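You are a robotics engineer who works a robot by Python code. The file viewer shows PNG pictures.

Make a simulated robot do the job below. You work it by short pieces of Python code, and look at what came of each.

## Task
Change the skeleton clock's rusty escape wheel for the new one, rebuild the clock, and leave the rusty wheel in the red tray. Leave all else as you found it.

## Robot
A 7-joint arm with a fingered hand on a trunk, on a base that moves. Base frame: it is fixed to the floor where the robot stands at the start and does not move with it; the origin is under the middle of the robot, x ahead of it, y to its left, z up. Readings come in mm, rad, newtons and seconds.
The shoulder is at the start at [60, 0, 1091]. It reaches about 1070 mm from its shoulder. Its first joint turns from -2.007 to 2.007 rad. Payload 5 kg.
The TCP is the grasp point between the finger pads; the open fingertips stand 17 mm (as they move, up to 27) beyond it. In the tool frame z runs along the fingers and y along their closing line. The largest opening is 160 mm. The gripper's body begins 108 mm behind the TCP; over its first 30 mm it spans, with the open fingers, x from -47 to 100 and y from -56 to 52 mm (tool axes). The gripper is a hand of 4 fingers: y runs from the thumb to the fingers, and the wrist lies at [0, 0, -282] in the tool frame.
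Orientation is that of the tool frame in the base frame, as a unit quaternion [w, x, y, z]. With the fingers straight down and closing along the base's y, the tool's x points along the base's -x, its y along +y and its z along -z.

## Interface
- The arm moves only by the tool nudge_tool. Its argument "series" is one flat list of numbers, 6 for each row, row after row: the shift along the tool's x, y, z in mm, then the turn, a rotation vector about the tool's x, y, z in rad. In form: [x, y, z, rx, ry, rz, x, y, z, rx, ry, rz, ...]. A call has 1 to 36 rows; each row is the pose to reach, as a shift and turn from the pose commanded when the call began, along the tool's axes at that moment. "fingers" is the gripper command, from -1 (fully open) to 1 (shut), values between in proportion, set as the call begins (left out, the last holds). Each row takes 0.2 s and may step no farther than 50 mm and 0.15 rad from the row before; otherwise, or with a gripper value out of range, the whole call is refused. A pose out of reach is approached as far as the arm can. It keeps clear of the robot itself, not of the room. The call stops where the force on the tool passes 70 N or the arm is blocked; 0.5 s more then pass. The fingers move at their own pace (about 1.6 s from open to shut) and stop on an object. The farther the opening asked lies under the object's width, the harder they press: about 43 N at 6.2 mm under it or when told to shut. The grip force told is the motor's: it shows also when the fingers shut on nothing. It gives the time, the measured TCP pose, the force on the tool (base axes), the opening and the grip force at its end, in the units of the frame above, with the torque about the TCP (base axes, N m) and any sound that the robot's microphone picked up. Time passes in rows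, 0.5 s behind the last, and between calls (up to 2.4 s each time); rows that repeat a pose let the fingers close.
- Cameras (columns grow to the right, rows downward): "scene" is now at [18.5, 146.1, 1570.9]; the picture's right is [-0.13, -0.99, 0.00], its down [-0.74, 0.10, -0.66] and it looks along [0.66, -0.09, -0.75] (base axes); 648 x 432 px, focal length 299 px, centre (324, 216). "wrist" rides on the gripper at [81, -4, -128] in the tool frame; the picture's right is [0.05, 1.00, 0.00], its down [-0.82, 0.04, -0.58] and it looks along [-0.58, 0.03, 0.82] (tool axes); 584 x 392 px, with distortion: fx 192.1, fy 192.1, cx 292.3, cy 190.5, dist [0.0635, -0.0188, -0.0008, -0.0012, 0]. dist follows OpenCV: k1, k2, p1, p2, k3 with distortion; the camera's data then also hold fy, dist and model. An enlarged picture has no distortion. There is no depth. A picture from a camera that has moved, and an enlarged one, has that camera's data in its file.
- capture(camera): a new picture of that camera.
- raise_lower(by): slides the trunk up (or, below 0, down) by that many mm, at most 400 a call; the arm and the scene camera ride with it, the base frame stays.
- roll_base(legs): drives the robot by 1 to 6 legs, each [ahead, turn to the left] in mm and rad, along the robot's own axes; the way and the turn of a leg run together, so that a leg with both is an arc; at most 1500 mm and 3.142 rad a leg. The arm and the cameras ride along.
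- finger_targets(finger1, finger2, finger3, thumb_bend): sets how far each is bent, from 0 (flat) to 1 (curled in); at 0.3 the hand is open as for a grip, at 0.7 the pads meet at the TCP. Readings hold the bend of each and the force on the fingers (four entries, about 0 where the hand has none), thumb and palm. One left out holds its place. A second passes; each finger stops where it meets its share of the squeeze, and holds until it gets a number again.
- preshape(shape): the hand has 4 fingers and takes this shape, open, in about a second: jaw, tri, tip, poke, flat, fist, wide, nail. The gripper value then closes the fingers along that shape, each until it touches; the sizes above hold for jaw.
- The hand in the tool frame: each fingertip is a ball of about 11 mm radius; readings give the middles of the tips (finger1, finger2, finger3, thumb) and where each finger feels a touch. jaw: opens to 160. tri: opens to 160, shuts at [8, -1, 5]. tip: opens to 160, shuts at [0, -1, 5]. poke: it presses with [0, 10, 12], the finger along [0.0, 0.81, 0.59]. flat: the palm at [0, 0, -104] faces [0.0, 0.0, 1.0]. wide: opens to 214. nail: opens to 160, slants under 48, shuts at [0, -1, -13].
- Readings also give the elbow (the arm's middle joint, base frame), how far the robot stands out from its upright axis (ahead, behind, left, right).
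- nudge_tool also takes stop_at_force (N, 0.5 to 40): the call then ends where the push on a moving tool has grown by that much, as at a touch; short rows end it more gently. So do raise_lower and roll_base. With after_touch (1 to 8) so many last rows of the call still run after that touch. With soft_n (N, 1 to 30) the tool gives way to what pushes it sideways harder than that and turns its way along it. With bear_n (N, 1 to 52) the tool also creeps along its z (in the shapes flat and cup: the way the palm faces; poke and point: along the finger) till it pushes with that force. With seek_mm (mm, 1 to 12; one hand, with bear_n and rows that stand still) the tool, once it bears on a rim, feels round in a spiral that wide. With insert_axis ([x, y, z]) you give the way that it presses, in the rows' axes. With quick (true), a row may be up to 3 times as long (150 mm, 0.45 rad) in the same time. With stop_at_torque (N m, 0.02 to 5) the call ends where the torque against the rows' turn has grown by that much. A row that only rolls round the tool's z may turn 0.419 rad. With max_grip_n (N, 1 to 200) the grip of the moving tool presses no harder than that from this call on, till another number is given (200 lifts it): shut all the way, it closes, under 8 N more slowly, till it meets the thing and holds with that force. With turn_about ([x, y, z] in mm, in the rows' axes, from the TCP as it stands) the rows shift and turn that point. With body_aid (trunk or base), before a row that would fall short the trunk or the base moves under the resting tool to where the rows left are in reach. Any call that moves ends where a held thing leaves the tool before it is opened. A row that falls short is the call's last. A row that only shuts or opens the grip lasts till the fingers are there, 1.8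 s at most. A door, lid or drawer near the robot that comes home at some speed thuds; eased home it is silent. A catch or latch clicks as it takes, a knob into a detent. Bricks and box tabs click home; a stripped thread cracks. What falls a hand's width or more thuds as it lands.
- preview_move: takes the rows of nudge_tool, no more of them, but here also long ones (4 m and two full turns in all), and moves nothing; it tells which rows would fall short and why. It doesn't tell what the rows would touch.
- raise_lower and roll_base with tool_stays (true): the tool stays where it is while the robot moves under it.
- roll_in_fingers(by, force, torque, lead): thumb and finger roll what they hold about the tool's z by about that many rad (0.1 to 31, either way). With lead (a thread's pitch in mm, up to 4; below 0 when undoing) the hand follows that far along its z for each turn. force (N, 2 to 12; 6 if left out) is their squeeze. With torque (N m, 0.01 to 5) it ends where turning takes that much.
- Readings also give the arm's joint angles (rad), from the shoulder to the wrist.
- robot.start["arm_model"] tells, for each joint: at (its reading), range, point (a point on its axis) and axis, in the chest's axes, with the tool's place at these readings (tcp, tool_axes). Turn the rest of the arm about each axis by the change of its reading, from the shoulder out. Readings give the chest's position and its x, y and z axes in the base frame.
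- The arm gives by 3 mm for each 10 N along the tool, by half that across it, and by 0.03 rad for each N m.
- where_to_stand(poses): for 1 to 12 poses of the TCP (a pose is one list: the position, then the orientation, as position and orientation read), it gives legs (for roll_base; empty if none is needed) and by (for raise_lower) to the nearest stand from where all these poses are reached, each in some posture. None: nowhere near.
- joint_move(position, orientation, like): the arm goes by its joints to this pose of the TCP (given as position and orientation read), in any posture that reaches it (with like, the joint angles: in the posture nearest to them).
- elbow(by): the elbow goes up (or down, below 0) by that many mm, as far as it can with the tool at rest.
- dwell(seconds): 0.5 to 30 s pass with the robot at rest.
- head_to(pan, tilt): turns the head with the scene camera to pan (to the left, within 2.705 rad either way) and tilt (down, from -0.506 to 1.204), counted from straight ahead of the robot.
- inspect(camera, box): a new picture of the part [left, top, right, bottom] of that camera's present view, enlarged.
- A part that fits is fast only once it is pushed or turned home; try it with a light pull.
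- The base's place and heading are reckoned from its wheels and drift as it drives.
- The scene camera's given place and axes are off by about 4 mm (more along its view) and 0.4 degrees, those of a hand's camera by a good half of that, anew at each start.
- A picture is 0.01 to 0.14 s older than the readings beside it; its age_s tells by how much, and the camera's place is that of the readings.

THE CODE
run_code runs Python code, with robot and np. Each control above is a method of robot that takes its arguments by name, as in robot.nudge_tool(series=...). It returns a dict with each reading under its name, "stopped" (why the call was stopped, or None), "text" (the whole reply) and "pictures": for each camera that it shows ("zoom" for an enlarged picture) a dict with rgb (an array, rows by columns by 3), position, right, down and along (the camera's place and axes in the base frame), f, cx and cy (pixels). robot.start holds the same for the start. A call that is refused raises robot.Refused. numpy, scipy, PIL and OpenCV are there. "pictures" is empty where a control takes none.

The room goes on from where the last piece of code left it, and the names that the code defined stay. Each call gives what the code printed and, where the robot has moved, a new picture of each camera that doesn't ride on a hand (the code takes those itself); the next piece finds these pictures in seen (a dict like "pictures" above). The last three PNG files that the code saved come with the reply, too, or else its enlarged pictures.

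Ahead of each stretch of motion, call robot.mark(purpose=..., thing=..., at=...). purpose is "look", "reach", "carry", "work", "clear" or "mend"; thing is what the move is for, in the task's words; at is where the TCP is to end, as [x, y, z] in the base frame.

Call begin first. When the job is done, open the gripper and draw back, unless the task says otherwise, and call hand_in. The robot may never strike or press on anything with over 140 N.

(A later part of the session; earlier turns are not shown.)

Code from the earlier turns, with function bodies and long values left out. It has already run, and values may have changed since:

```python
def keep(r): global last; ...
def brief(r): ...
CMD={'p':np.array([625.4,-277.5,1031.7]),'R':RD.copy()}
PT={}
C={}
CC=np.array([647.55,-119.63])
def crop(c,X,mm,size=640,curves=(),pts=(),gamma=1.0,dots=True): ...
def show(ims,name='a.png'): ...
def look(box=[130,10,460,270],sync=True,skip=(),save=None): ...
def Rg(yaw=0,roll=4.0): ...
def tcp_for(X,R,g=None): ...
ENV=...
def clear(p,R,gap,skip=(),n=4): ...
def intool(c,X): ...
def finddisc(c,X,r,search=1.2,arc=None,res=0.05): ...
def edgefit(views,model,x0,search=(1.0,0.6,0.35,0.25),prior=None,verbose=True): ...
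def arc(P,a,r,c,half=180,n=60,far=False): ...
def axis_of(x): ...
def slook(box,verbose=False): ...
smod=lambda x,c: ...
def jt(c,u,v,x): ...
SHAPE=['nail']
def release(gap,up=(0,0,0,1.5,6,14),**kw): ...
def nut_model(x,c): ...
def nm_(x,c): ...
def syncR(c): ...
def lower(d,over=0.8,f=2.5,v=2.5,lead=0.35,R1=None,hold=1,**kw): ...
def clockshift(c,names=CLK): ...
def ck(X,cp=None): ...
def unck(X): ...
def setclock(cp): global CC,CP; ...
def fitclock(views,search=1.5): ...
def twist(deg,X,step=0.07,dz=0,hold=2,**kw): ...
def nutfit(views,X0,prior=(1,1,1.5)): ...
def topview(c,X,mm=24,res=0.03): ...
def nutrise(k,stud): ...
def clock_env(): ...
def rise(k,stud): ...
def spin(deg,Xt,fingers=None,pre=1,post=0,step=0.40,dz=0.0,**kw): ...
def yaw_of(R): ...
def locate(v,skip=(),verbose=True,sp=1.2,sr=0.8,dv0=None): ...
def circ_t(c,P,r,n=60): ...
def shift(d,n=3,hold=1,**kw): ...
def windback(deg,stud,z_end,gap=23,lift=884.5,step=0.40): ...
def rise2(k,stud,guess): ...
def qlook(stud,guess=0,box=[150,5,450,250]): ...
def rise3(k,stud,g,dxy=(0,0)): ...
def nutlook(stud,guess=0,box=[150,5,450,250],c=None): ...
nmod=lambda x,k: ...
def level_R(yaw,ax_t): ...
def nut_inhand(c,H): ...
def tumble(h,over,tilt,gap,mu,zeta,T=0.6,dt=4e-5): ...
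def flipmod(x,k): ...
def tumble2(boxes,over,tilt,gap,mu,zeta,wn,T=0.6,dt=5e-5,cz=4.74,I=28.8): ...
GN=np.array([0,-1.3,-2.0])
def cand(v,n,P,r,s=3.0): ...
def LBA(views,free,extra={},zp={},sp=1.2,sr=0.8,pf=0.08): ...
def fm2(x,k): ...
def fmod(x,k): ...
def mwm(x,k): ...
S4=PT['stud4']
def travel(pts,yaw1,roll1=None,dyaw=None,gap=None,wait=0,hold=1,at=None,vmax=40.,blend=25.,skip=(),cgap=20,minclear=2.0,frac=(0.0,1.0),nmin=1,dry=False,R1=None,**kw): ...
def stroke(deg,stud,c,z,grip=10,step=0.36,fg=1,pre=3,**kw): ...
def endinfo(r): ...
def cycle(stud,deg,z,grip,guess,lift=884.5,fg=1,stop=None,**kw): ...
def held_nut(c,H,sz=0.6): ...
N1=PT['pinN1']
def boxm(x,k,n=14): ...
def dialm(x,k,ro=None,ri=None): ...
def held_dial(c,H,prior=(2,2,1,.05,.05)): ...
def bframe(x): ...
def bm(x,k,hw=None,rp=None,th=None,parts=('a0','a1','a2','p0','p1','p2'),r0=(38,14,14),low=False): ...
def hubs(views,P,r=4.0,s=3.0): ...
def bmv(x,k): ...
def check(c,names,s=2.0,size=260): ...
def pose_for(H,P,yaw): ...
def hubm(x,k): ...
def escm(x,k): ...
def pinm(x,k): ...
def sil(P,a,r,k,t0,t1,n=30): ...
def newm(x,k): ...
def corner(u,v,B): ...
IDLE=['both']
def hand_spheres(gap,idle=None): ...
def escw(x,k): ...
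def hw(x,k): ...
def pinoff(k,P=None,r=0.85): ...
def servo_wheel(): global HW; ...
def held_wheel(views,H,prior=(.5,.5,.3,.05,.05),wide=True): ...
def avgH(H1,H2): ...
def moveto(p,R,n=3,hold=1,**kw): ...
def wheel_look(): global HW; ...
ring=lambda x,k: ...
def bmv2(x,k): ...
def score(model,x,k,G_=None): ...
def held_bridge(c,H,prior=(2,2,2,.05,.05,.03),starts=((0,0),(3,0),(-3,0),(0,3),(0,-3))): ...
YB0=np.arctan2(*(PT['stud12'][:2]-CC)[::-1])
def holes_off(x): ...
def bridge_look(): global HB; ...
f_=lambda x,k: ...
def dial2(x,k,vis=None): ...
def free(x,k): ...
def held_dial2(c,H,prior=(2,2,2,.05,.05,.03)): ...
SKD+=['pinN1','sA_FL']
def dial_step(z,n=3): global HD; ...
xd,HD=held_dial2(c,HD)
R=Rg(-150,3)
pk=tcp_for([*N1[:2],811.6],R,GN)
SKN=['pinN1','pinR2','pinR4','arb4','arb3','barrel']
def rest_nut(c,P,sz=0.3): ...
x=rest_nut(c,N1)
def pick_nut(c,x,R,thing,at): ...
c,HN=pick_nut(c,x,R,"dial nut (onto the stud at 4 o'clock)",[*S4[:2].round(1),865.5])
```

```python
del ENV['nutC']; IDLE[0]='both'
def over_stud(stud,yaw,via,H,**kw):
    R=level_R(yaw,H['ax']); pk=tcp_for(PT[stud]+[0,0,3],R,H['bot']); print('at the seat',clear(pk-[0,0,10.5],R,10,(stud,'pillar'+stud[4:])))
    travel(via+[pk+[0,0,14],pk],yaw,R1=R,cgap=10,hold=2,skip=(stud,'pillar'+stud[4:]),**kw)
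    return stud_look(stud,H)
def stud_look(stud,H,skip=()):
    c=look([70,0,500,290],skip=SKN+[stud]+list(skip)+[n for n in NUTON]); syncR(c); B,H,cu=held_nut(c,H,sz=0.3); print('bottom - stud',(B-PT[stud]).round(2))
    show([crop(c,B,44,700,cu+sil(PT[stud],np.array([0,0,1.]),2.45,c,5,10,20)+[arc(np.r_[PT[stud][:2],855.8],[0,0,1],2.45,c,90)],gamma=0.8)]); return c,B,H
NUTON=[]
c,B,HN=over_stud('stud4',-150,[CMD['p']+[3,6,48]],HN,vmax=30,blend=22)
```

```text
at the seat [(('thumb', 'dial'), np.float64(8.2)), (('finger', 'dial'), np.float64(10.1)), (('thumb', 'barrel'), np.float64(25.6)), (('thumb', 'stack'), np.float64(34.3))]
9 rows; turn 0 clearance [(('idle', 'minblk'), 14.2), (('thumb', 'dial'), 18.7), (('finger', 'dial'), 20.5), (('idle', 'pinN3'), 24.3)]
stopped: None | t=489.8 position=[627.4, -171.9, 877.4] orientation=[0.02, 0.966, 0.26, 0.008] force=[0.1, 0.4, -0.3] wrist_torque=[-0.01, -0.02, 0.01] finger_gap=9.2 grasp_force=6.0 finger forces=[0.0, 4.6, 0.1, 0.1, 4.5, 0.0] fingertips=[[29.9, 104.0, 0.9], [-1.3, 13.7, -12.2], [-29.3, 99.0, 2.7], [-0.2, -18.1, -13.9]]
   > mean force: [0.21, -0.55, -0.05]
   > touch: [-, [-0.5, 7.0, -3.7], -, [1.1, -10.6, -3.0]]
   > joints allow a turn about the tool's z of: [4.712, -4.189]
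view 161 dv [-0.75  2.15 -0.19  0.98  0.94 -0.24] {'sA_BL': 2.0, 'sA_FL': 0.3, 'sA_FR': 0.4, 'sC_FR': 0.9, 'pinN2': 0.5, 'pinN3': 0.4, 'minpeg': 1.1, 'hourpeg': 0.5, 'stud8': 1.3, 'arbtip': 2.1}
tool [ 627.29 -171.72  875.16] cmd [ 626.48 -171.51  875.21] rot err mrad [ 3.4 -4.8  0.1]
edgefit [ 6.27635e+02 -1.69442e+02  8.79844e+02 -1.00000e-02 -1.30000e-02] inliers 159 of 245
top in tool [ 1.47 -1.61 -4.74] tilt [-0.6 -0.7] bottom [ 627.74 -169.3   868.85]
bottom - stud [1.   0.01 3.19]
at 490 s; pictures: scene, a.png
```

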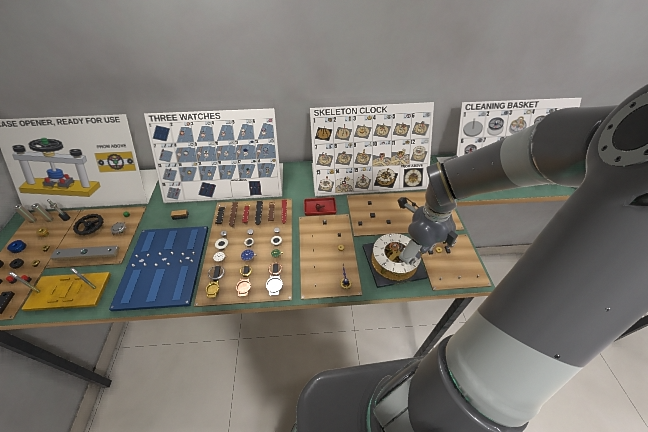

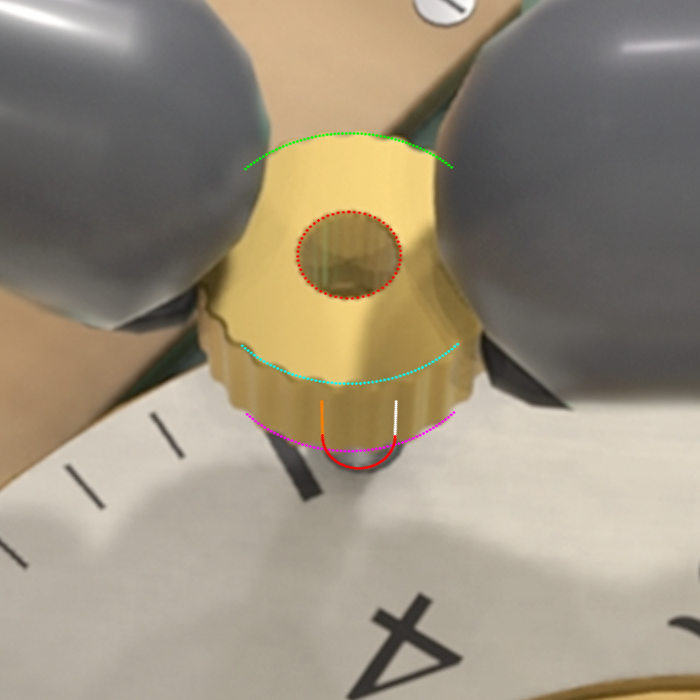

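```python
def onto_stud(stud,B,bias):
    d=np.r_[(PT[stud]-B)[:2]+bias,858.9-B[2]]; r=lower(d,over=1.2,f=2.0,v=2.0,lead=0.15,hold=0)
    return stud_look(stud,HN)
c,B,HN=onto_stud('stud4',B,0.25*CMD['R'][:2,0])
```

```text
stopped: stopped in row 6: the force on the tool changed by as much as was asked; the commanded pose now lies on the row's line, as far along as the tool got | t=491.6 position=[626.8, -172.8, 868.4] orientation=[0.018, 0.966, 0.259, 0.009] force=[0.7, -0.4, 1.2] wrist_torque=[-0.02, -0.02, 0.0] finger_gap=9.2 grasp_force=6.0 finger forces=[0.0, 5.0, 0.1, 0.0, 4.6, 0.1] fingertips=[[29.9, 104.0, 0.9], [-1.3, 13.7, -12.2], [-29.3, 99.0, 2.7], [-0.2, -18.1, -13.9]]
   > touch: [-, [1.9, 7.3, -2.8], -, [2.0, -9.6, -2.2]]
   > joints allow a turn about the tool's z of: [4.538, -4.189]
   > stopped in row 6: the force on the tool changed by as much as was asked; the commanded pose now lies on the row's line, as far along as the tool got
view 162 dv [-0.17  1.98 -0.78 -0.28 -2.28 -0.89] {'sA_BL': 1.9, 'sA_BR': 0.4, 'sA_FL': 0.5, 'sA_FR': 0.3, 'sC_FR': 1.2, 'pinN2': 0.4, 'pinN3': 0.3, 'minpeg': 1.0, 'hourpeg': 0.5, 'stud8': 2.3, 'arbtip': 1.5}
tool [ 626.19 -171.37  866.01] cmd [ 626.5  -171.61  864.01] rot err mrad [ 0.3 -0.8  0.4]
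edgefit [ 6.27157e+02 -1.68899e+02  8.70581e+02 -8.00000e-03 -1.90000e-02] inliers 160 of 245
top in tool [ 2.11 -1.47 -4.62] tilt [-0.5 -1.1] bottom [ 627.25 -168.69  859.58]
bottom - stud [ 0.51  0.63 -6.07]
at 492 s; pictures: scene, a.png
```

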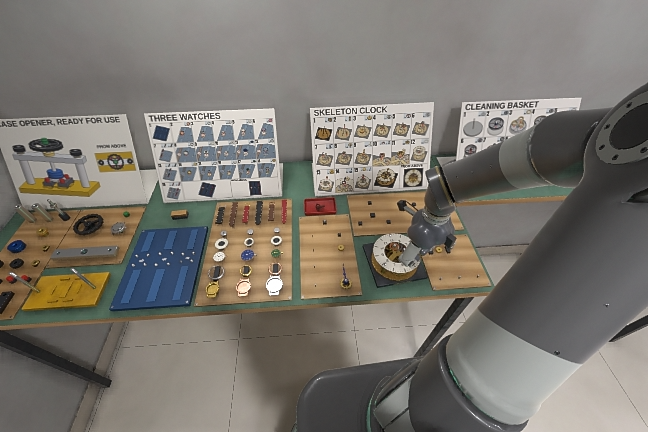

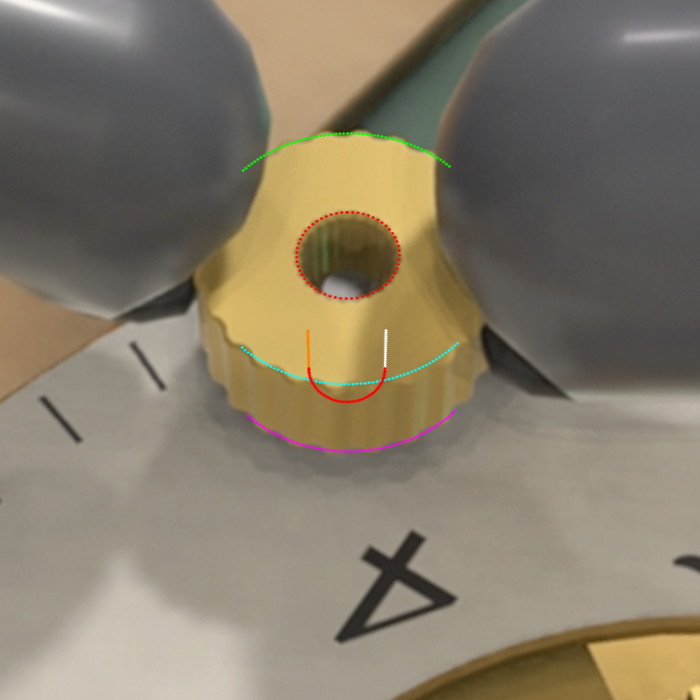

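```python
import inspect as _i
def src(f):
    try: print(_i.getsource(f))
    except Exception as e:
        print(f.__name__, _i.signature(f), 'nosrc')
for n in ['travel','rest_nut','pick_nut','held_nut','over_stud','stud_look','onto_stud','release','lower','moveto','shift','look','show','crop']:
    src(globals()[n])
print(CMD)
print(ENV.keys())
```

```text
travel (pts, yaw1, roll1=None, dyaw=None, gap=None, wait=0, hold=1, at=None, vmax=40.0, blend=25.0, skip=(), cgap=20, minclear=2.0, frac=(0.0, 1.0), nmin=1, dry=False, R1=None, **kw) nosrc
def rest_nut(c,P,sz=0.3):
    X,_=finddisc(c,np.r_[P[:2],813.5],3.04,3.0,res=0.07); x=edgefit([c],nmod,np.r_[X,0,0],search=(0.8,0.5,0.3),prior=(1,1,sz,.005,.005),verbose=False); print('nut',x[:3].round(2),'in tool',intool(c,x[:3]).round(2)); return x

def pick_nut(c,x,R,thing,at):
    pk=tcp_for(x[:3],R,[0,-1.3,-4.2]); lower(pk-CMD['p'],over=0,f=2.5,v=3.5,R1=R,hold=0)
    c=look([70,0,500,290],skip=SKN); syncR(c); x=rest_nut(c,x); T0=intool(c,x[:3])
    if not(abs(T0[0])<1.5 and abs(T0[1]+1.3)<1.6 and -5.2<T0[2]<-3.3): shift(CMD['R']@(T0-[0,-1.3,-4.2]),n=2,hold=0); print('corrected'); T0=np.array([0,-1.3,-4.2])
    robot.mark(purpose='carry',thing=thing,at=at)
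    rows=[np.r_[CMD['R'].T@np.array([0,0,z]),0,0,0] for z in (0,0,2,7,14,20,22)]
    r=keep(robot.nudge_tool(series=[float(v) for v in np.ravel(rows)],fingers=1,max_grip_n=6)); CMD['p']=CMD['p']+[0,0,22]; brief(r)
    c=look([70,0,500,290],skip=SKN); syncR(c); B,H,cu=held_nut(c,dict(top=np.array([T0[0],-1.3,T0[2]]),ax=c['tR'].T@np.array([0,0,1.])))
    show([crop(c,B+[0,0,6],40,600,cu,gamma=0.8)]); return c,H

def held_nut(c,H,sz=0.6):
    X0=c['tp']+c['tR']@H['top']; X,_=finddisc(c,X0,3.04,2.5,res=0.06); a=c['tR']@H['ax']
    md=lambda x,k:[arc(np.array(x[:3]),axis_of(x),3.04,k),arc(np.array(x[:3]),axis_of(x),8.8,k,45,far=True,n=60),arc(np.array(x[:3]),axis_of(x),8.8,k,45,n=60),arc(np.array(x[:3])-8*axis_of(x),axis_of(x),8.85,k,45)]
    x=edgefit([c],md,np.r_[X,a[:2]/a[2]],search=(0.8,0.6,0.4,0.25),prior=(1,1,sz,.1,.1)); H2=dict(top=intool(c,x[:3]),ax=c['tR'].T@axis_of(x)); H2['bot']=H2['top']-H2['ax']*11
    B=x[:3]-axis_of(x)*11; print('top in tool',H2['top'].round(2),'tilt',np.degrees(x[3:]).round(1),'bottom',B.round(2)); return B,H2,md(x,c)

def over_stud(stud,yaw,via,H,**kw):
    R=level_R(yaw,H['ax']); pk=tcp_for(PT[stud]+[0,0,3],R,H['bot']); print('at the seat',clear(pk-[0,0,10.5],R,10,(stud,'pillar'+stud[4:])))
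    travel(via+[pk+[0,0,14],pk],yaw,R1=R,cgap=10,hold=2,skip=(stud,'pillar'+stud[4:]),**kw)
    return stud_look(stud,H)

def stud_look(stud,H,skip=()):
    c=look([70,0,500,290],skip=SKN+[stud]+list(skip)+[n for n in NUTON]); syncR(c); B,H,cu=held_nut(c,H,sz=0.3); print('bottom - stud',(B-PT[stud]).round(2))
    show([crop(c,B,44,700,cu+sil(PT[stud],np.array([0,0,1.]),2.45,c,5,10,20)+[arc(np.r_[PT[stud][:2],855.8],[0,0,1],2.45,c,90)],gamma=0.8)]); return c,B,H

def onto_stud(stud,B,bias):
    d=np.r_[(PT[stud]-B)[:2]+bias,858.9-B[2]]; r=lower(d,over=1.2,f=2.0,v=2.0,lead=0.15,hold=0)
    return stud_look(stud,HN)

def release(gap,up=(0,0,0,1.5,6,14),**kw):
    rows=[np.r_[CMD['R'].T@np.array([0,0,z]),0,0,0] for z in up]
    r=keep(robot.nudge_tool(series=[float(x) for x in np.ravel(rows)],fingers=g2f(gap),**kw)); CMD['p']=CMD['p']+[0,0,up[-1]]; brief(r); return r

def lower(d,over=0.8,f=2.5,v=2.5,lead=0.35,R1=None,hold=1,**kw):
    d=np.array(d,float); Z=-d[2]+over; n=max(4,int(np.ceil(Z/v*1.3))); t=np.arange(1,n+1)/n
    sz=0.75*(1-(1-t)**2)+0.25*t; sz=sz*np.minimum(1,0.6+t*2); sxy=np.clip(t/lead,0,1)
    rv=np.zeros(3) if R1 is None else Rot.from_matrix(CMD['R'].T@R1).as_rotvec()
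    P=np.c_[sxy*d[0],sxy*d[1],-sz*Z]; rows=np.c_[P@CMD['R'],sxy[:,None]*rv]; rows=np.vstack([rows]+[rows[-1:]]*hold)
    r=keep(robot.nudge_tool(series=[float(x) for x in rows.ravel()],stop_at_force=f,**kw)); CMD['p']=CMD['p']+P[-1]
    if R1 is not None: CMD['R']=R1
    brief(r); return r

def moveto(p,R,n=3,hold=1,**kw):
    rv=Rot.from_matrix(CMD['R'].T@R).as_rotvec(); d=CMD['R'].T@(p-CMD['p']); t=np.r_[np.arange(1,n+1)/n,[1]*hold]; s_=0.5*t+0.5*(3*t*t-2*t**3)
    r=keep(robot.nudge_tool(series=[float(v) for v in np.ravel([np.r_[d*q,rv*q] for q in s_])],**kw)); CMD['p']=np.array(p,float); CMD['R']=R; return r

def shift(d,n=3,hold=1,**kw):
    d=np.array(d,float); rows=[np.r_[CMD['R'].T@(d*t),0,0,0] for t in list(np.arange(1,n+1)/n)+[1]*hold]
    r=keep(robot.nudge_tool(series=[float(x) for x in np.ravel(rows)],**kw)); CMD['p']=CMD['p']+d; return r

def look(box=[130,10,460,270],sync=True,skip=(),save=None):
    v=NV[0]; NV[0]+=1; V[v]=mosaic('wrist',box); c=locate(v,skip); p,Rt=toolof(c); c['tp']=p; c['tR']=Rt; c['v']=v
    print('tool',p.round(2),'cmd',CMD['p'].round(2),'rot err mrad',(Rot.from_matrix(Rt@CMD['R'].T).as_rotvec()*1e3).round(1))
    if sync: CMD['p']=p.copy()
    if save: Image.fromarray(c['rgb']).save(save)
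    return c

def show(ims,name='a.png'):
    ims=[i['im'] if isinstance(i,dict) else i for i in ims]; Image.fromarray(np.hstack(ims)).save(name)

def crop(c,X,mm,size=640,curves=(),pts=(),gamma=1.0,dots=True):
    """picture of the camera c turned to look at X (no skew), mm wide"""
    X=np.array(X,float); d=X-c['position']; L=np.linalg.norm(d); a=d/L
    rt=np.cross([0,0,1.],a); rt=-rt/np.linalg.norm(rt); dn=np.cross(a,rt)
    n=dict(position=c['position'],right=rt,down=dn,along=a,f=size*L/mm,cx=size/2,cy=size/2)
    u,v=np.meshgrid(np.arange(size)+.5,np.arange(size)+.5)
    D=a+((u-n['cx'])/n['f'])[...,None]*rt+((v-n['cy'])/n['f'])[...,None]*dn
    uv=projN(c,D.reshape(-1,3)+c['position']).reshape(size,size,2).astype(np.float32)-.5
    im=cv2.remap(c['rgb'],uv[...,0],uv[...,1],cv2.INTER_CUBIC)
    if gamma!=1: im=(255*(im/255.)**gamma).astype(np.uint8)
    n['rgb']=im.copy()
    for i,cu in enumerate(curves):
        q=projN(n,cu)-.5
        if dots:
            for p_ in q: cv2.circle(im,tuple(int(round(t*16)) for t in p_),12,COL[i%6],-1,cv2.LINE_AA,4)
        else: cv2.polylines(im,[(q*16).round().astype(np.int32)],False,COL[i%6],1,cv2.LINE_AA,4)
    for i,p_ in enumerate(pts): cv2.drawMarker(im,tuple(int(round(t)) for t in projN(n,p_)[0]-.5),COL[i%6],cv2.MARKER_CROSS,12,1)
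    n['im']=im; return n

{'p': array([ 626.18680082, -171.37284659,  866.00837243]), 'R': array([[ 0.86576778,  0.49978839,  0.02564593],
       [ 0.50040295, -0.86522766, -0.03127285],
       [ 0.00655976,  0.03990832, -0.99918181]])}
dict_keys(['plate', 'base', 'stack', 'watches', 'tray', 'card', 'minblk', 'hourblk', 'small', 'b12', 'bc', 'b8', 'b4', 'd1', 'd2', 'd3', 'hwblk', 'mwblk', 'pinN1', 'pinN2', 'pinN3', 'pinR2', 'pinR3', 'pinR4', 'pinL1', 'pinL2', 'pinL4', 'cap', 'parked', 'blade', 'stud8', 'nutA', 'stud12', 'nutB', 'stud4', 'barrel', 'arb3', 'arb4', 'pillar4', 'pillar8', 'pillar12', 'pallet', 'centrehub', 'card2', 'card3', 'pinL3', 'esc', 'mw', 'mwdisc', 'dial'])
at 492 s; pictures: none, as the robot has not moved
```

```python
print(last['text'])
NUTON.append('stud4') if 'stud4' not in NUTON else None
ENV['nut4']=('cyl',*S4[:2],9.3,802,871)
IDLE[0]='half'
R=Rg(-90,3); PA=np.array([676.01,-267.58,813.5]); pk=tcp_for([PA[0],PA[1],811.6],R,GN); print(pk)
p0=CMD['p'].copy()
pts=[p0+[0,0,24],np.array([668,-250,886.]),pk+[0,0,40],pk+[0,0,9]]
travel(pts,-90,3,gap=19,cgap=19,wait=2,hold=2,vmax=30,blend=20,frac=(0.12,0.85),skip=('nutA','nut4','stud4','pillar4'),dry=True)
print(clear(pk,R,19,('nutA',)))
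```

```text
t: 491.6
position: [626.8, -172.8, 868.4]
orientation: [0.018, 0.966, 0.259, 0.009]
force: [0.7, -0.4, 1.2]
wrist_torque: [-0.02, -0.02, 0.0]
finger_gap: 9.2
grasp_force: 6.0
shape: nail
bend: [0.17, 0.73, 0.23, 0.58]
finger forces: [0.0, 5.0, 0.1, 0.0, 4.6, 0.1]
fingertips: [[29.9, 104.0, 0.9], [-1.3, 13.7, -12.2], [-29.3, 99.0, 2.7], [-0.2, -18.1, -13.9]]
touch: [-, [1.9, 7.3, -2.8], -, [2.0, -9.6, -2.2]]
joint angles: [1.131, 0.415, 0.806, 2.229, -0.737, 0.756, 0.918]
elbow: [346.5, -154.3, 1434.7]
joints allow a turn about the tool's z of: [4.538, -4.189]
trunk travel left (down, up): [-701.0, 289.0]
robot x, y, heading: [184.4, 0.3, 0.0]
stands out: [539.0, 302.0, 345.0, 345.0]
chest position: [184.4, 0.3, 1091.0]
chest axes: [[1.0, 0.0, -0.0001], [0.0, 1.0, 0.0], [0.0001, 0.0, 1.0]]
head pan, tilt: [-0.131, 0.848]
stopped in row 6: the force on the tool changed by as much as was asked; the commanded pose now lies on the row's line, as far along as the tool got
[ 677.41289031 -267.58        809.67077767]
16 rows; turn 60 clearance [(('idle', 'd3'), 7.3), (('thumb', 'dial'), 10.4), (('finger', 'cap'), 12.2), (('finger', 'dial'), 13.0)]
[(('idle', 'd3'), np.float64(0.6)), (('finger', 'cap'), np.float64(9.4)), (('finger', 'hourblk'), np.float64(13.2)), (('thumb', 'minblk'), np.float64(13.3))]
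at 492 s; pictures: none, as the robot has not moved
```

```python
R=Rg(-95,3); pk=tcp_for([PA[0],PA[1],811.6],R,GN); print(clear(pk,R,19,('nutA',)))
pts=[p0+[0,0,24],np.array([668,-250,886.]),pk+[0,0,40],pk+[0,0,9]]
robot.mark(purpose='reach',thing='nut',at=[float(v) for v in pk])
travel(pts,-95,3,gap=19,cgap=19,wait=3,hold=2,vmax=30,blend=20,frac=(0.15,0.85),skip=('nutA','nut4','stud4','pillar4'))
c=look([70,0,500,290],skip=SKN); syncR(c); x=rest_nut(c,PA)
show([crop(c,x[:3],60,700,nmod(x,c),gamma=0.8)])
```

```text
[(('idle', 'd3'), np.float64(4.8)), (('finger', 'cap'), np.float64(6.6)), (('thumb', 'hourblk'), np.float64(12.3)), (('finger', 'minblk'), np.float64(13.5))]
17 rows; turn 55 clearance [(('finger', 'cap'), 10.2), (('idle', 'd3'), 10.2), (('thumb', 'dial'), 10.4), (('finger', 'dial'), 13.0)]
stopped: None | t=495.7 position=[677.4, -269.0, 820.8] orientation=[0.018, 0.736, 0.676, 0.015] force=[0.7, 0.0, 0.1] wrist_torque=[0.01, 0.03, 0.0] finger_gap=19.1 grasp_force=0.0 finger forces=[0.0, 0.0, 0.0, 0.1, 0.0, 0.1] fingertips=[[29.8, 124.5, -15.6], [0.3, 20.1, -12.9], [-30.0, 124.0, -15.2], [0.7, -22.6, -13.4]]
   > mean force: [-0.01, -0.74, -0.37]
   > joints allow a turn about the tool's z of: [5.411, -2.967]
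view 163 dv [-1.    0.84  0.68 -0.26  0.1  -0.16] {'sA_BL': 1.2, 'sA_BR': 0.1, 'sA_FL': 0.4, 'sB_FR': 0.7, 'minpeg': 1.4, 'hourpeg': 0.6}
tool [ 677.05 -267.6   818.74] cmd [ 677.41 -267.7   818.67] rot err mrad [-3.1  6.7  2.8]
nut [ 676.07 -266.08  813.55] in tool [ 1.45 -1.34  5.13]
at 496 s; pictures: scene, a.png
```

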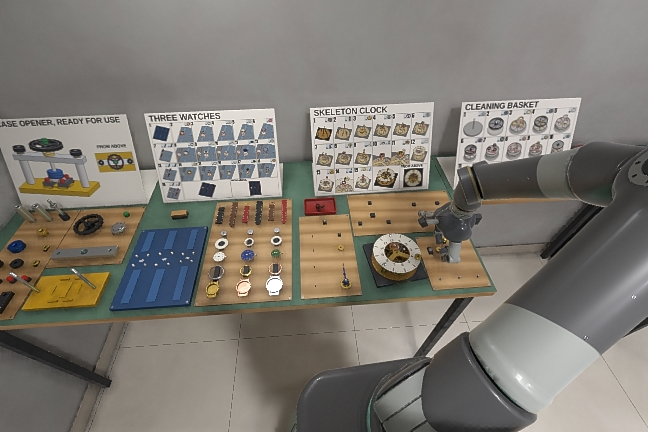

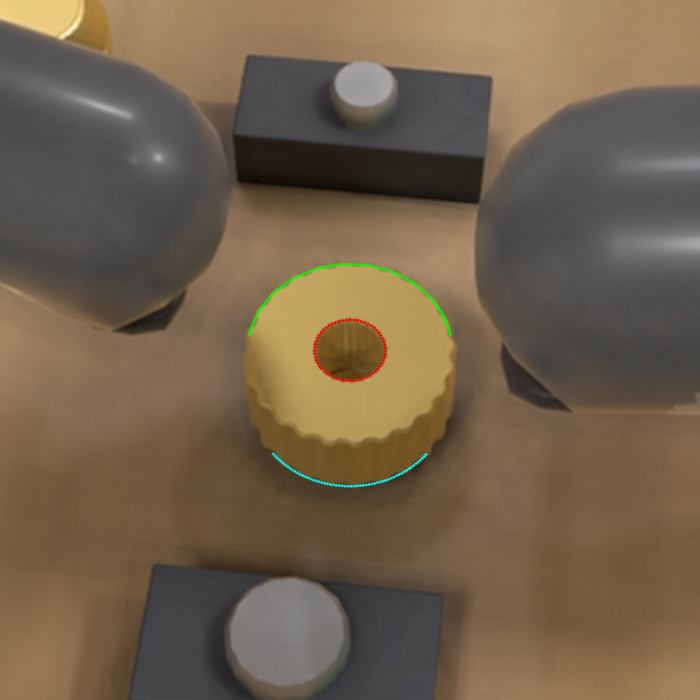

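```python
c,HN=pick_nut(c,x,R,'nut',[float(v) for v in PT['stud8']])
```

```text
stopped: None | t=496.8 position=[677.2, -267.8, 811.5] orientation=[0.022, 0.736, 0.676, 0.018] force=[0.2, 0.5, -0.5] wrist_torque=[-0.01, 0.03, -0.01] finger_gap=19.1 grasp_force=0.1 finger forces=[0.1, 0.0, 0.0, 0.0, 0.0, 0.0] fingertips=[[29.8, 124.5, -15.6], [0.3, 20.1, -12.9], [-30.0, 124.0, -15.2], [0.7, -22.6, -13.4]]
   > joints allow a turn about the tool's z of: [5.236, -2.967]
view 164 dv [-0.85  1.32  0.63  0.06  0.57  1.45] {'sA_BL': 1.6, 'sA_BR': 0.3, 'sA_FL': 0.2, 'sB_FR': 0.9, 'minpeg': 1.4, 'hourpeg': 0.5}
tool [ 677.57 -266.5   810.29] cmd [ 677.59 -266.21  809.42] rot err mrad [-3.6 -2.6  2.4]
nut [ 676.1  -266.18  813.49] in tool [ 0.18 -1.31 -3.28]
corrected
stopped: None | t=499.7 position=[676.9, -268.2, 832.9] orientation=[0.022, 0.736, 0.677, 0.018] force=[0.3, -0.9, 0.1] wrist_torque=[0.01, 0.01, 0.03] finger_gap=9.8 grasp_force=5.7 finger forces=[0.1, 4.6, 0.0, 0.0, 4.6, 0.0] fingertips=[[30.3, 97.9, 4.2], [0.7, 14.3, -11.7], [-29.9, 95.0, 5.1], [-0.2, -19.2, -13.6]]
   > touch: [-, [3.2, 6.9, -3.3], -, [-2.9, -10.3, -2.7]]
   > joints allow a turn about the tool's z of: [5.411, -2.967]
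view 165 dv [-1.92  0.53  0.49  0.05  0.58 -0.24] {'sA_BL': 1.4, 'sA_BR': 0.1, 'sA_FL': 0.3, 'sB_FR': 0.6, 'minpeg': 1.4, 'hourpeg': 1.3}
tool [ 677.65 -266.64  830.3 ] cmd [ 677.62 -266.32  831.37] rot err mrad [-0.5 -2.   1.1]
edgefit [ 6.75892e+02 -2.65844e+02  8.35234e+02 -6.00000e-03  1.00000e-02] inliers 168 of 245
top in tool [ 0.63 -1.53 -5.03] tilt [-0.3  0.6] bottom [ 675.96 -265.96  824.23]
at 500 s; pictures: scene, a.png
```

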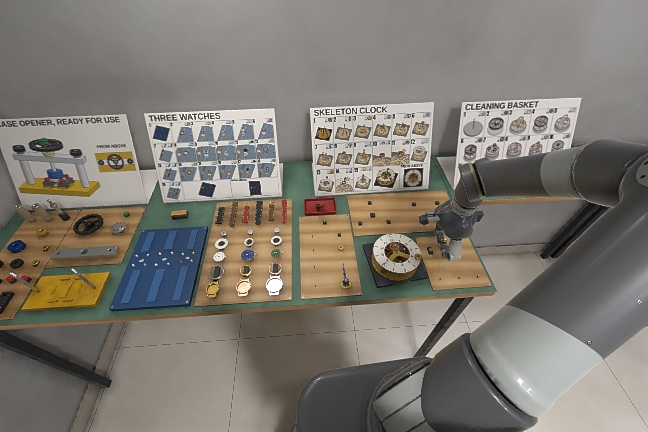

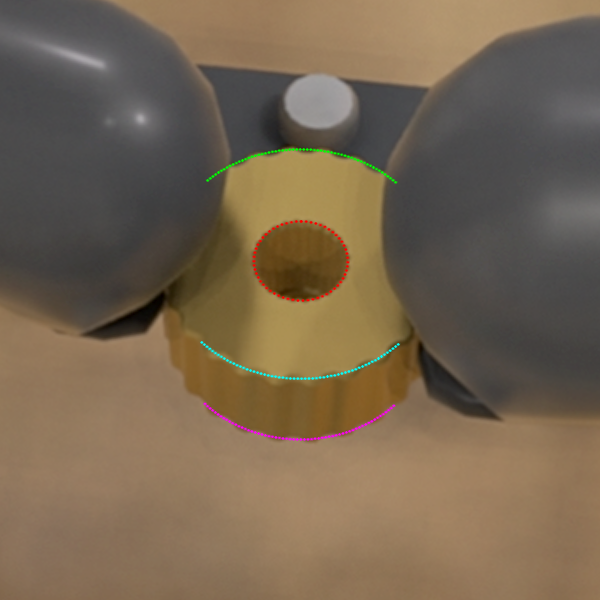

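```python
del ENV['nutA']; IDLE[0]='both'
p0=CMD['p'].copy()
Rr=level_R(-25,HN['ax']); pk=tcp_for(PT['stud8']+[0,0,3],Rr,HN['bot']); print(pk, clear(pk-[0,0,10.5],Rr,10,('stud8','pillar8')))
via=[p0+[-8,8,62],np.array([628,-170,903.])]
travel(via+[pk+[0,0,14],pk],-25,R1=Rr,cgap=10,hold=2,skip=('stud8','pillar8'),vmax=30,blend=22,dry=True)
```

```text
[621.55311112 -72.99835402 874.69330327] [(('thumb', 'dial'), np.float64(7.4)), (('finger', 'dial'), np.float64(9.7)), (('idle', 'blade'), np.float64(25.5)), (('thumb', 'barrel'), np.float64(25.6))]
16 rows; turn 70 clearance [(('thumb', 'dial'), 17.9), (('finger', 'dial'), 20.2), (('finger', 'cap'), 20.7), (('idle', 'stud12'), 21.2)]
at 500 s; pictures: none, as the robot has not moved
```

```python
robot.mark(purpose='carry',thing='nut',at=[float(v) for v in pk-[0,0,9]])
c,B,HN=over_stud('stud8',-25,via,HN,vmax=30,blend=22)
```

```text
at the seat [(('thumb', 'dial'), np.float64(7.4)), (('finger', 'dial'), np.float64(9.7)), (('idle', 'blade'), np.float64(25.5)), (('thumb', 'barrel'), np.float64(25.6))]
16 rows; turn 70 clearance [(('thumb', 'dial'), 17.9), (('finger', 'dial'), 20.2), (('finger', 'cap'), 20.7), (('idle', 'stud12'), 21.2)]
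stopped: None | t=502.9 position=[622.2, -71.9, 878.3] orientation=[0.005, 0.219, 0.975, 0.029] force=[0.9, 0.4, -0.3] wrist_torque=[0.0, -0.01, 0.01] finger_gap=9.7 grasp_force=6.0 finger forces=[0.1, 4.7, 0.0, 0.0, 4.6, 0.0] fingertips=[[30.3, 97.9, 4.2], [0.7, 14.3, -11.7], [-29.9, 95.0, 5.1], [-0.2, -19.2, -13.6]]
   > mean force: [0.11, 0.27, -0.64]
   > touch: [-, [2.3, 7.1, -2.2], -, [-3.2, -10.1, -3.6]]
   > joints allow a turn about the tool's z of: [4.538, -2.269]
view 166 dv [-0.28  0.4  -0.11  0.42 -0.32  0.36] {'sA_FL': 0.2, 'sC_FR': 0.5, 'pinN2': 0.4, 'pinR3': 0.1, 'pinL2': 0.2, 'arbtip': 1.7}
tool [622.75 -71.58 876.39] cmd [621.55 -73.   874.69] rot err mrad [ 5.3 -3.6 -5.2]
edgefit [ 6.21542e+02 -7.32730e+01  8.80757e+02 -1.40000e-02 -2.90000e-02] inliers 149 of 245
top in tool [ 0.39 -1.79 -4.48] tilt [-0.8 -1.7] bottom [621.69 -72.96 869.76]
bottom - stud [1.44 1.4  4.12]
at 503 s; pictures: scene, a.png
```

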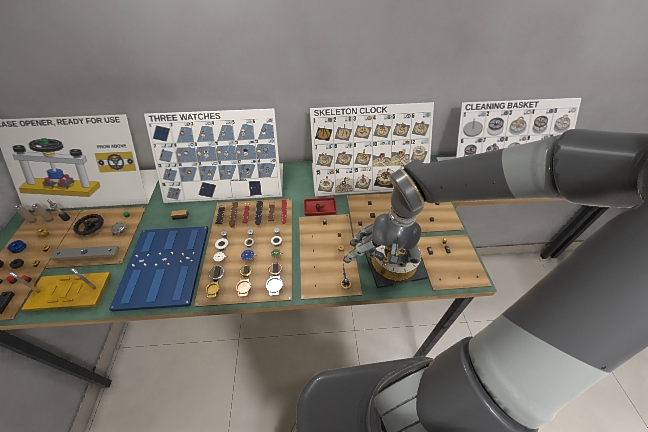

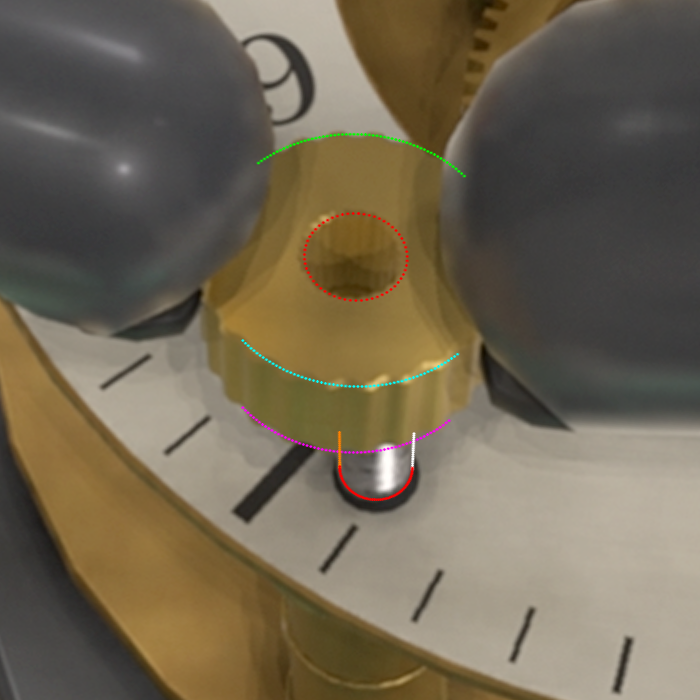

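```python
c,B,HN=onto_stud('stud8',B,0.25*CMD['R'][:2,0])
```

```text
stopped: stopped in row 8: the force on the tool changed by as much as was asked; the commanded pose now lies on the row's line, as far along as the tool got | t=504.9 position=[619.8, -73.7, 867.8] orientation=[0.005, 0.22, 0.975, 0.029] force=[-0.2, 1.0, 0.0] wrist_torque=[-0.02, -0.02, -0.03] finger_gap=9.0 grasp_force=6.3 finger forces=[0.0, 5.7, 0.0, 0.1, 5.0, 0.0] fingertips=[[30.3, 97.9, 4.2], [0.7, 14.3, -11.7], [-29.9, 95.0, 5.1], [-0.1, -18.4, -14.4]]
   > touch: [-, [0.3, 7.4, -1.8], -, [-0.6, -10.4, -1.7]]
   > joints allow a turn about the tool's z of: [4.538, -2.269]
   > stopped in row 8: the force on the tool changed by as much as was asked; the commanded pose now lies on the row's line, as far along as the tool got
view 167 dv [-0.28  0.22 -0.13 -0.11 -0.03  0.41] {'sA_FL': 0.3, 'sC_FR': 0.8, 'pinN2': 0.6, 'pinR3': 0.2, 'arbtip': 1.6}
tool [620.71 -72.94 865.73] cmd [621.08 -72.88 864.32] rot err mrad [-0.1 -0.8 -2. ]
edgefit [ 6.19998e+02 -7.45250e+01  8.69575e+02 -3.90000e-02 -3.10000e-02] inliers 148 of 245
top in tool [-0.03 -1.52 -3.94] tilt [-2.2 -1.8] bottom [620.42 -74.19 858.59]
bottom - stud [ 0.17  0.17 -7.06]
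at 505 s; pictures: scene, a.png
```

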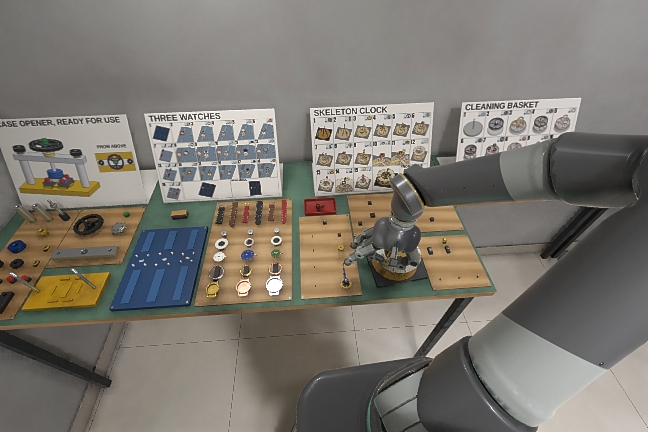

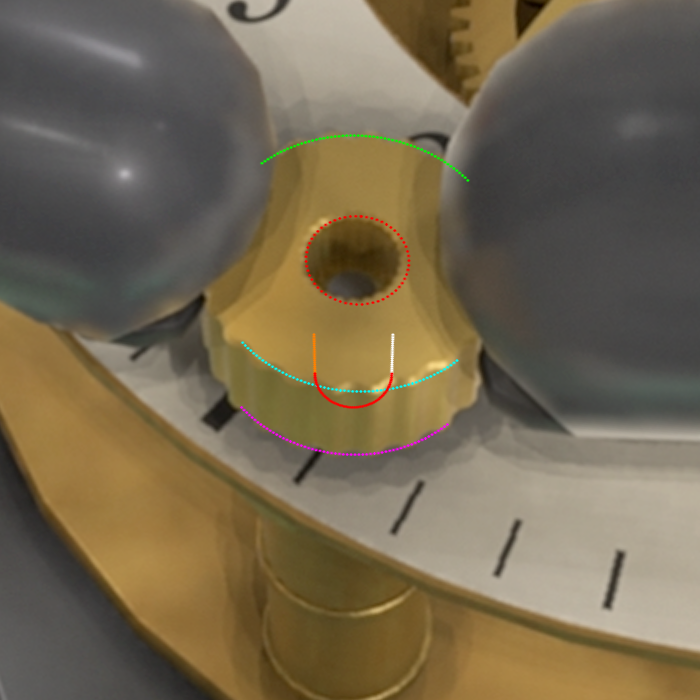

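```python
NUTON.append('stud8'); ENV['nut8']=('cyl',*PT['stud8'][:2],9.3,802,871)
IDLE[0]='half'
p0=CMD['p'].copy()
R=Rg(-40,3); PB=np.array([722.72,30.06,813.5]); pk=tcp_for([PB[0],PB[1],811.6],R,GN); print(pk,clear(pk,R,19,('nutB','pinR2')))
pts=[p0+[0,0,20],np.array([700,8,872.]),pk+[0,0,32],pk+[0,0,9]]
travel(pts,-40,3,gap=19,cgap=19,wait=3,hold=2,vmax=30,blend=18,frac=(0.15,0.85),skip=('nutB','pinR2','nut8','stud8','pillar8'),dry=True)
```

```text
[723.62176051  31.13467632 809.67077767] [(('thumb', 'dial'), np.float64(10.4)), (('idle', 'pinL1'), np.float64(10.7)), (('thumb', 'base'), np.float64(12.5)), (('idle', 'hwblk'), np.float64(14.6))]
15 rows; turn -15 clearance [(('thumb', 'dial'), 10.4), (('finger', 'dial'), 13.4), (('idle', 'pinL1'), 14.1), (('idle', 'hwblk'), 17.1)]
at 505 s; pictures: none, as the robot has not moved
```

```python
robot.mark(purpose='reach',thing='nut',at=[float(v) for v in pk])
travel(pts,-40,3,gap=19,cgap=19,wait=3,hold=2,vmax=30,blend=18,frac=(0.15,0.85),skip=('nutB','pinR2','nut8','stud8','pillar8'))
c=look([70,0,500,290],skip=SKN+NUTON); syncR(c); x=rest_nut(c,PB)
show([crop(c,x[:3],60,700,nmod(x,c),gamma=0.8)])
```

```text
15 rows; turn -15 clearance [(('thumb', 'dial'), 10.4), (('finger', 'dial'), 13.4), (('idle', 'pinL1'), 14.1), (('idle', 'hwblk'), 17.1)]
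stopped: None | t=508.7 position=[724.1, 31.9, 819.2] orientation=[0.007, 0.339, 0.94, 0.024] force=[0.1, 1.1, -0.4] wrist_torque=[0.0, 0.03, 0.04] finger_gap=19.2 grasp_force=0.1 finger forces=[0.0, 0.0, 0.1, 0.0, 0.0, 0.0] fingertips=[[29.7, 125.0, -14.8], [-0.2, 20.4, -11.6], [-29.6, 124.3, -14.2], [0.1, -22.3, -14.2]]
   > mean force: [0.42, 0.25, -0.37]
   > joints allow a turn about the tool's z of: [5.585, -2.618]
view 168 dv [-1.39  0.86 -0.08 -0.3  -0.26  0.38] {'sB_FL': 1.6, 'sC_BR': 1.2, 'pinL1': 0.8, 'pinL2': 0.1, 'mwpin': 1.3}
tool [724.23  30.92 817.46] cmd [723.62  31.13 818.67] rot err mrad [-3.4  5.2  6.1]
nut [723.63  30.6  814.1 ] in tool [ 0.25 -0.79  3.32]
at 509 s; pictures: scene, a.png
```

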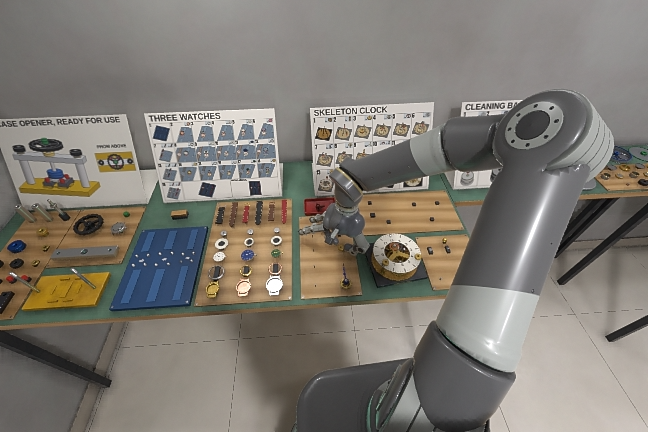

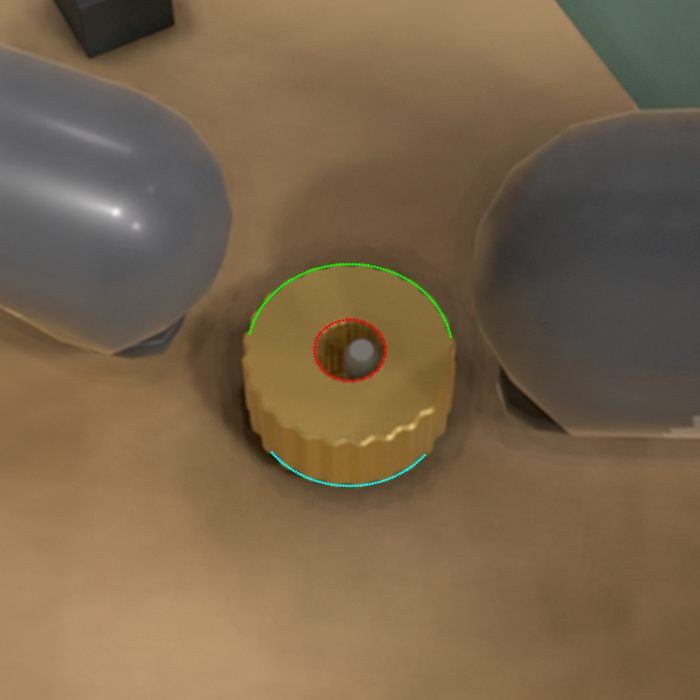

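```python
c,HN=pick_nut(c,x,R,'nut',[float(v) for v in PT['stud12']])
```

```text
stopped: None | t=509.9 position=[723.8, 29.9, 811.9] orientation=[0.006, 0.342, 0.939, 0.023] force=[0.8, 0.4, -0.2] wrist_torque=[0.03, -0.03, -0.06] finger_gap=19.2 grasp_force=0.2 finger forces=[0.1, 0.1, 0.1, 0.0, 0.1, 0.0] fingertips=[[29.7, 125.0, -14.8], [-0.2, 20.4, -11.6], [-29.6, 124.3, -14.2], [0.1, -22.3, -14.2]]
   > joints allow a turn about the tool's z of: [5.585, -2.793]
view 169 dv [-0.43  0.79  0.72 -0.16 -0.27 -0.47] {'sB_FL': 0.2, 'pinR3': 0.6, 'pinL1': 0.2, 'pinL2': 0.4, 'mwpin': 2.9}
tool [724.28  30.94 809.64] cmd [724.6   31.76 809.98] rot err mrad [-2.8  5.1 -3.7]
nut [723.78  30.63 813.56] in tool [ 0.19 -0.37 -3.94]
stopped: None | t=512.3 position=[724.4, 30.0, 834.4] orientation=[0.006, 0.342, 0.939, 0.023] force=[0.3, 0.2, -0.5] wrist_torque=[-0.02, -0.02, 0.0] finger_gap=8.6 grasp_force=5.6 finger forces=[0.0, 4.8, 0.1, 0.0, 4.7, 0.0] fingertips=[[29.4, 99.0, 2.9], [-0.2, 13.8, -12.1], [-29.5, 102.0, 2.6], [0.1, -17.6, -13.9]]
   > touch: [-, [1.5, 7.2, -2.8], -, [-1.1, -10.1, -2.2]]
   > joints allow a turn about the tool's z of: [5.585, -2.618]
view 170 dv [-0.99  2.12  0.59 -0.02  0.04 -0.38] {'sB_FL': 2.1, 'sC_BR': 0.5, 'pinL1': 0.8, 'pinL2': 0.6, 'mwpin': 0.6}
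tool [724.24  30.99 832.29] cmd [724.28  30.94 831.64] rot err mrad [-0.2 -1.1  1.9]
edgefit [ 7.22803e+02  2.98300e+01  8.36724e+02 -7.00000e-03 -7.00000e-03] inliers 152 of 245
top in tool [ 0.36 -1.6  -4.52] tilt [-0.4 -0.4] bottom [722.88  29.91 825.73]
at 512 s; pictures: scene, a.png
```

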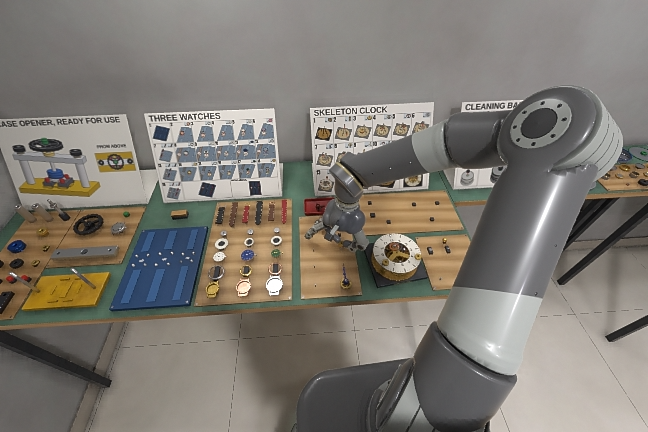

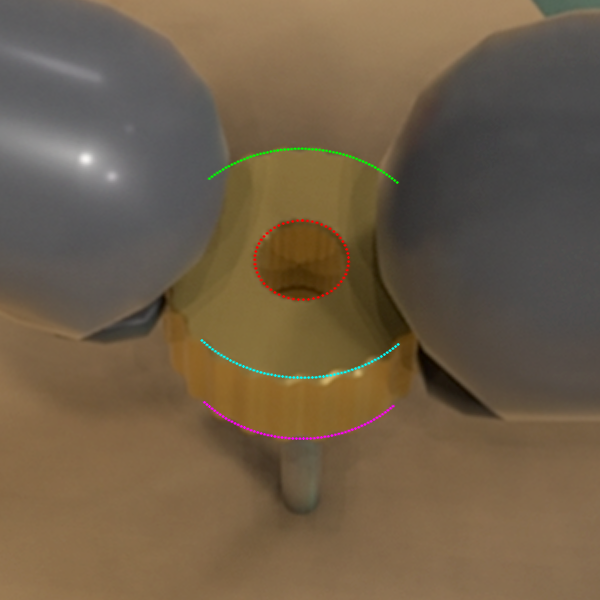

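```python
del ENV['nutB']; IDLE[0]='both'
p0=CMD['p'].copy()
Rr=level_R(-40,HN['ax']); pk=tcp_for(PT['stud12']+[0,0,3],Rr,HN['bot']); print(pk, clear(pk-[0,0,10.5],Rr,10,('stud12','pillar12')))
via=[p0+[2,-5,56]]
travel(via+[pk+[0,0,14],pk],-40,R1=Rr,cgap=10,hold=2,skip=('stud12','pillar12'),vmax=30,blend=22,dry=True)
```

```text
[ 716.1590075  -114.48145269  875.19283669] [(('thumb', 'dial'), np.float64(8.2)), (('finger', 'dial'), np.float64(10.2)), (('thumb', 'mwdisc'), np.float64(12.6)), (('thumb', 'mw'), np.float64(13.9))]
13 rows; turn 0 clearance [(('idle', 'pinL1'), 15.5), (('idle', 'hwblk'), 17.3), (('thumb', 'dial'), 18.7), (('finger', 'dial'), 20.6)]
at 512 s; pictures: none, as the robot has not moved
```

```python
robot.mark(purpose='carry',thing='nut',at=[float(v) for v in pk-[0,0,9]])
c,B,HN=over_stud('stud12',-40,via,HN,vmax=30,blend=22)
```

```text
at the seat [(('thumb', 'dial'), np.float64(8.2)), (('finger', 'dial'), np.float64(10.2)), (('thumb', 'mwdisc'), np.float64(12.6)), (('thumb', 'mw'), np.float64(13.9))]
13 rows; turn 0 clearance [(('idle', 'pinL1'), 15.5), (('idle', 'hwblk'), 17.3), (('thumb', 'dial'), 18.7), (('finger', 'dial'), 20.6)]
stopped: None | t=514.9 position=[714.9, -116.0, 876.3] orientation=[0.008, 0.343, 0.939, 0.021] force=[0.0, -0.4, 0.3] wrist_torque=[-0.02, 0.0, 0.02] finger_gap=8.5 grasp_force=6.4 finger forces=[0.1, 4.7, 0.0, 0.0, 4.8, 0.0] fingertips=[[29.4, 99.0, 2.9], [-0.2, 13.8, -12.1], [-29.5, 102.0, 2.6], [0.1, -17.6, -13.9]]
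   > mean force: [0.15, 0.09, 0.0]
   > touch: [-, [0.8, 7.3, -3.8], -, [-0.7, -9.9, -2.0]]
   > joints allow a turn about the tool's z of: [6.283, -2.269]
view 171 dv [-0.14  0.46  0.38  0.84 -2.59  0.06] {'sA_FL': 0.3, 'sB_FL': 0.6, 'hourpeg': 0.5, 'mwpin': 1.6, 'arbtip': 3.5}
tool [ 715.26 -114.69  874.92] cmd [ 716.16 -114.48  875.19] rot err mrad [ 3.4 -6.5 -3.1]
edgefit [ 7.13685e+02 -1.15619e+02  8.79760e+02 -1.20000e-02  8.00000e-03] inliers 158 of 245
top in tool [ 0.6  -1.51 -4.92] tilt [-0.7  0.5] bottom [ 713.82 -115.71  868.76]
bottom - stud [-0.94 -0.1   3.11]
at 515 s; pictures: scene, a.png
```

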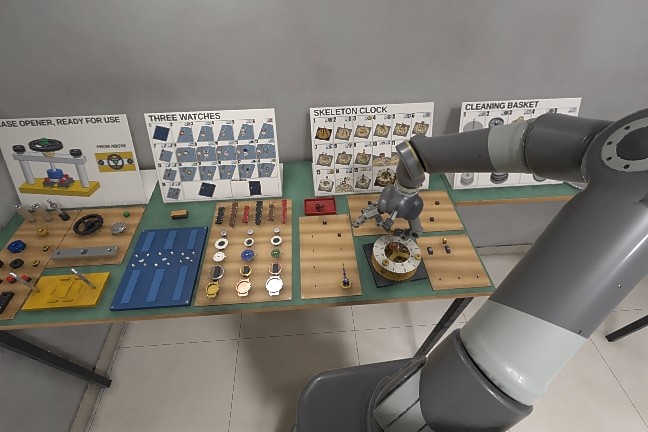

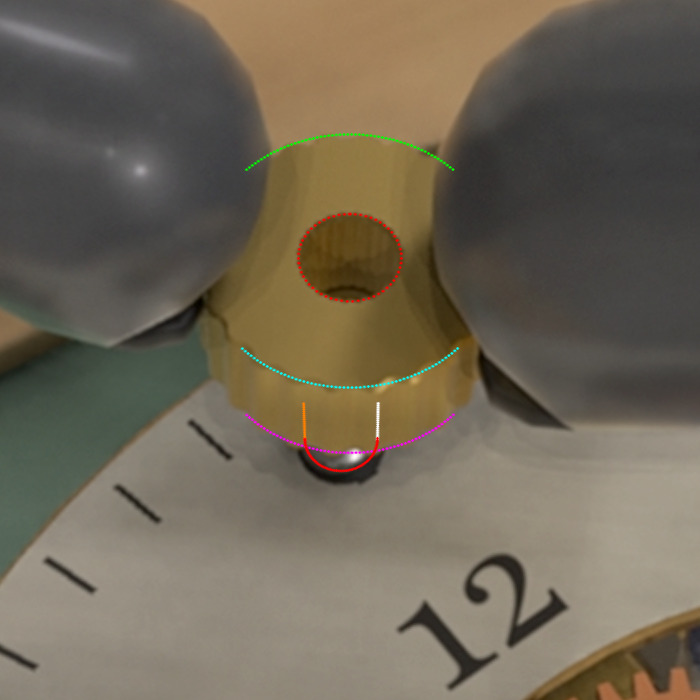

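```python
c,B,HN=onto_stud('stud12',B,0.1*CMD['R'][:2,0])
```

```text
stopped: stopped in row 6: the force on the tool changed by as much as was asked; the commanded pose now lies on the row's line, as far along as the tool got | t=516.6 position=[714.9, -115.2, 868.5] orientation=[0.008, 0.343, 0.939, 0.021] force=[0.9, 0.3, 1.1] wrist_torque=[0.02, 0.02, -0.01] finger_gap=8.7 grasp_force=6.2 finger forces=[0.0, 5.8, 0.0, 0.0, 5.3, 0.1] fingertips=[[29.4, 99.0, 2.9], [-0.2, 14.4, -10.9], [-29.5, 102.0, 2.6], [0.1, -17.6, -13.9]]
   > touch: [-, [0.1, 7.4, -1.9], -, [0.3, -8.8, -2.0]]
   > joints allow a turn about the tool's z of: [6.283, -2.269]
   > stopped in row 6: the force on the tool changed by as much as was asked; the commanded pose now lies on the row's line, as far along as the tool got
view 172 dv [-0.19  2.16  0.76  0.31 -0.28 -1.58] {'sB_FL': 0.8, 'mwpin': 1.1, 'arbtip': 0.2}
tool [ 715.32 -114.28  866.46] cmd [ 716.12 -114.53  863.85] rot err mrad [-0.5 -0.6 -1.7]
edgefit [ 7.13596e+02 -1.14558e+02  8.71691e+02  1.10000e-02  2.10000e-02] inliers 158 of 245
top in tool [ 1.12 -1.1  -5.29] tilt [0.7 1.2] bottom [ 713.47 -114.79  860.69]
bottom - stud [-1.29  0.82 -4.95]
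at 517 s; pictures: scene, a.png
```

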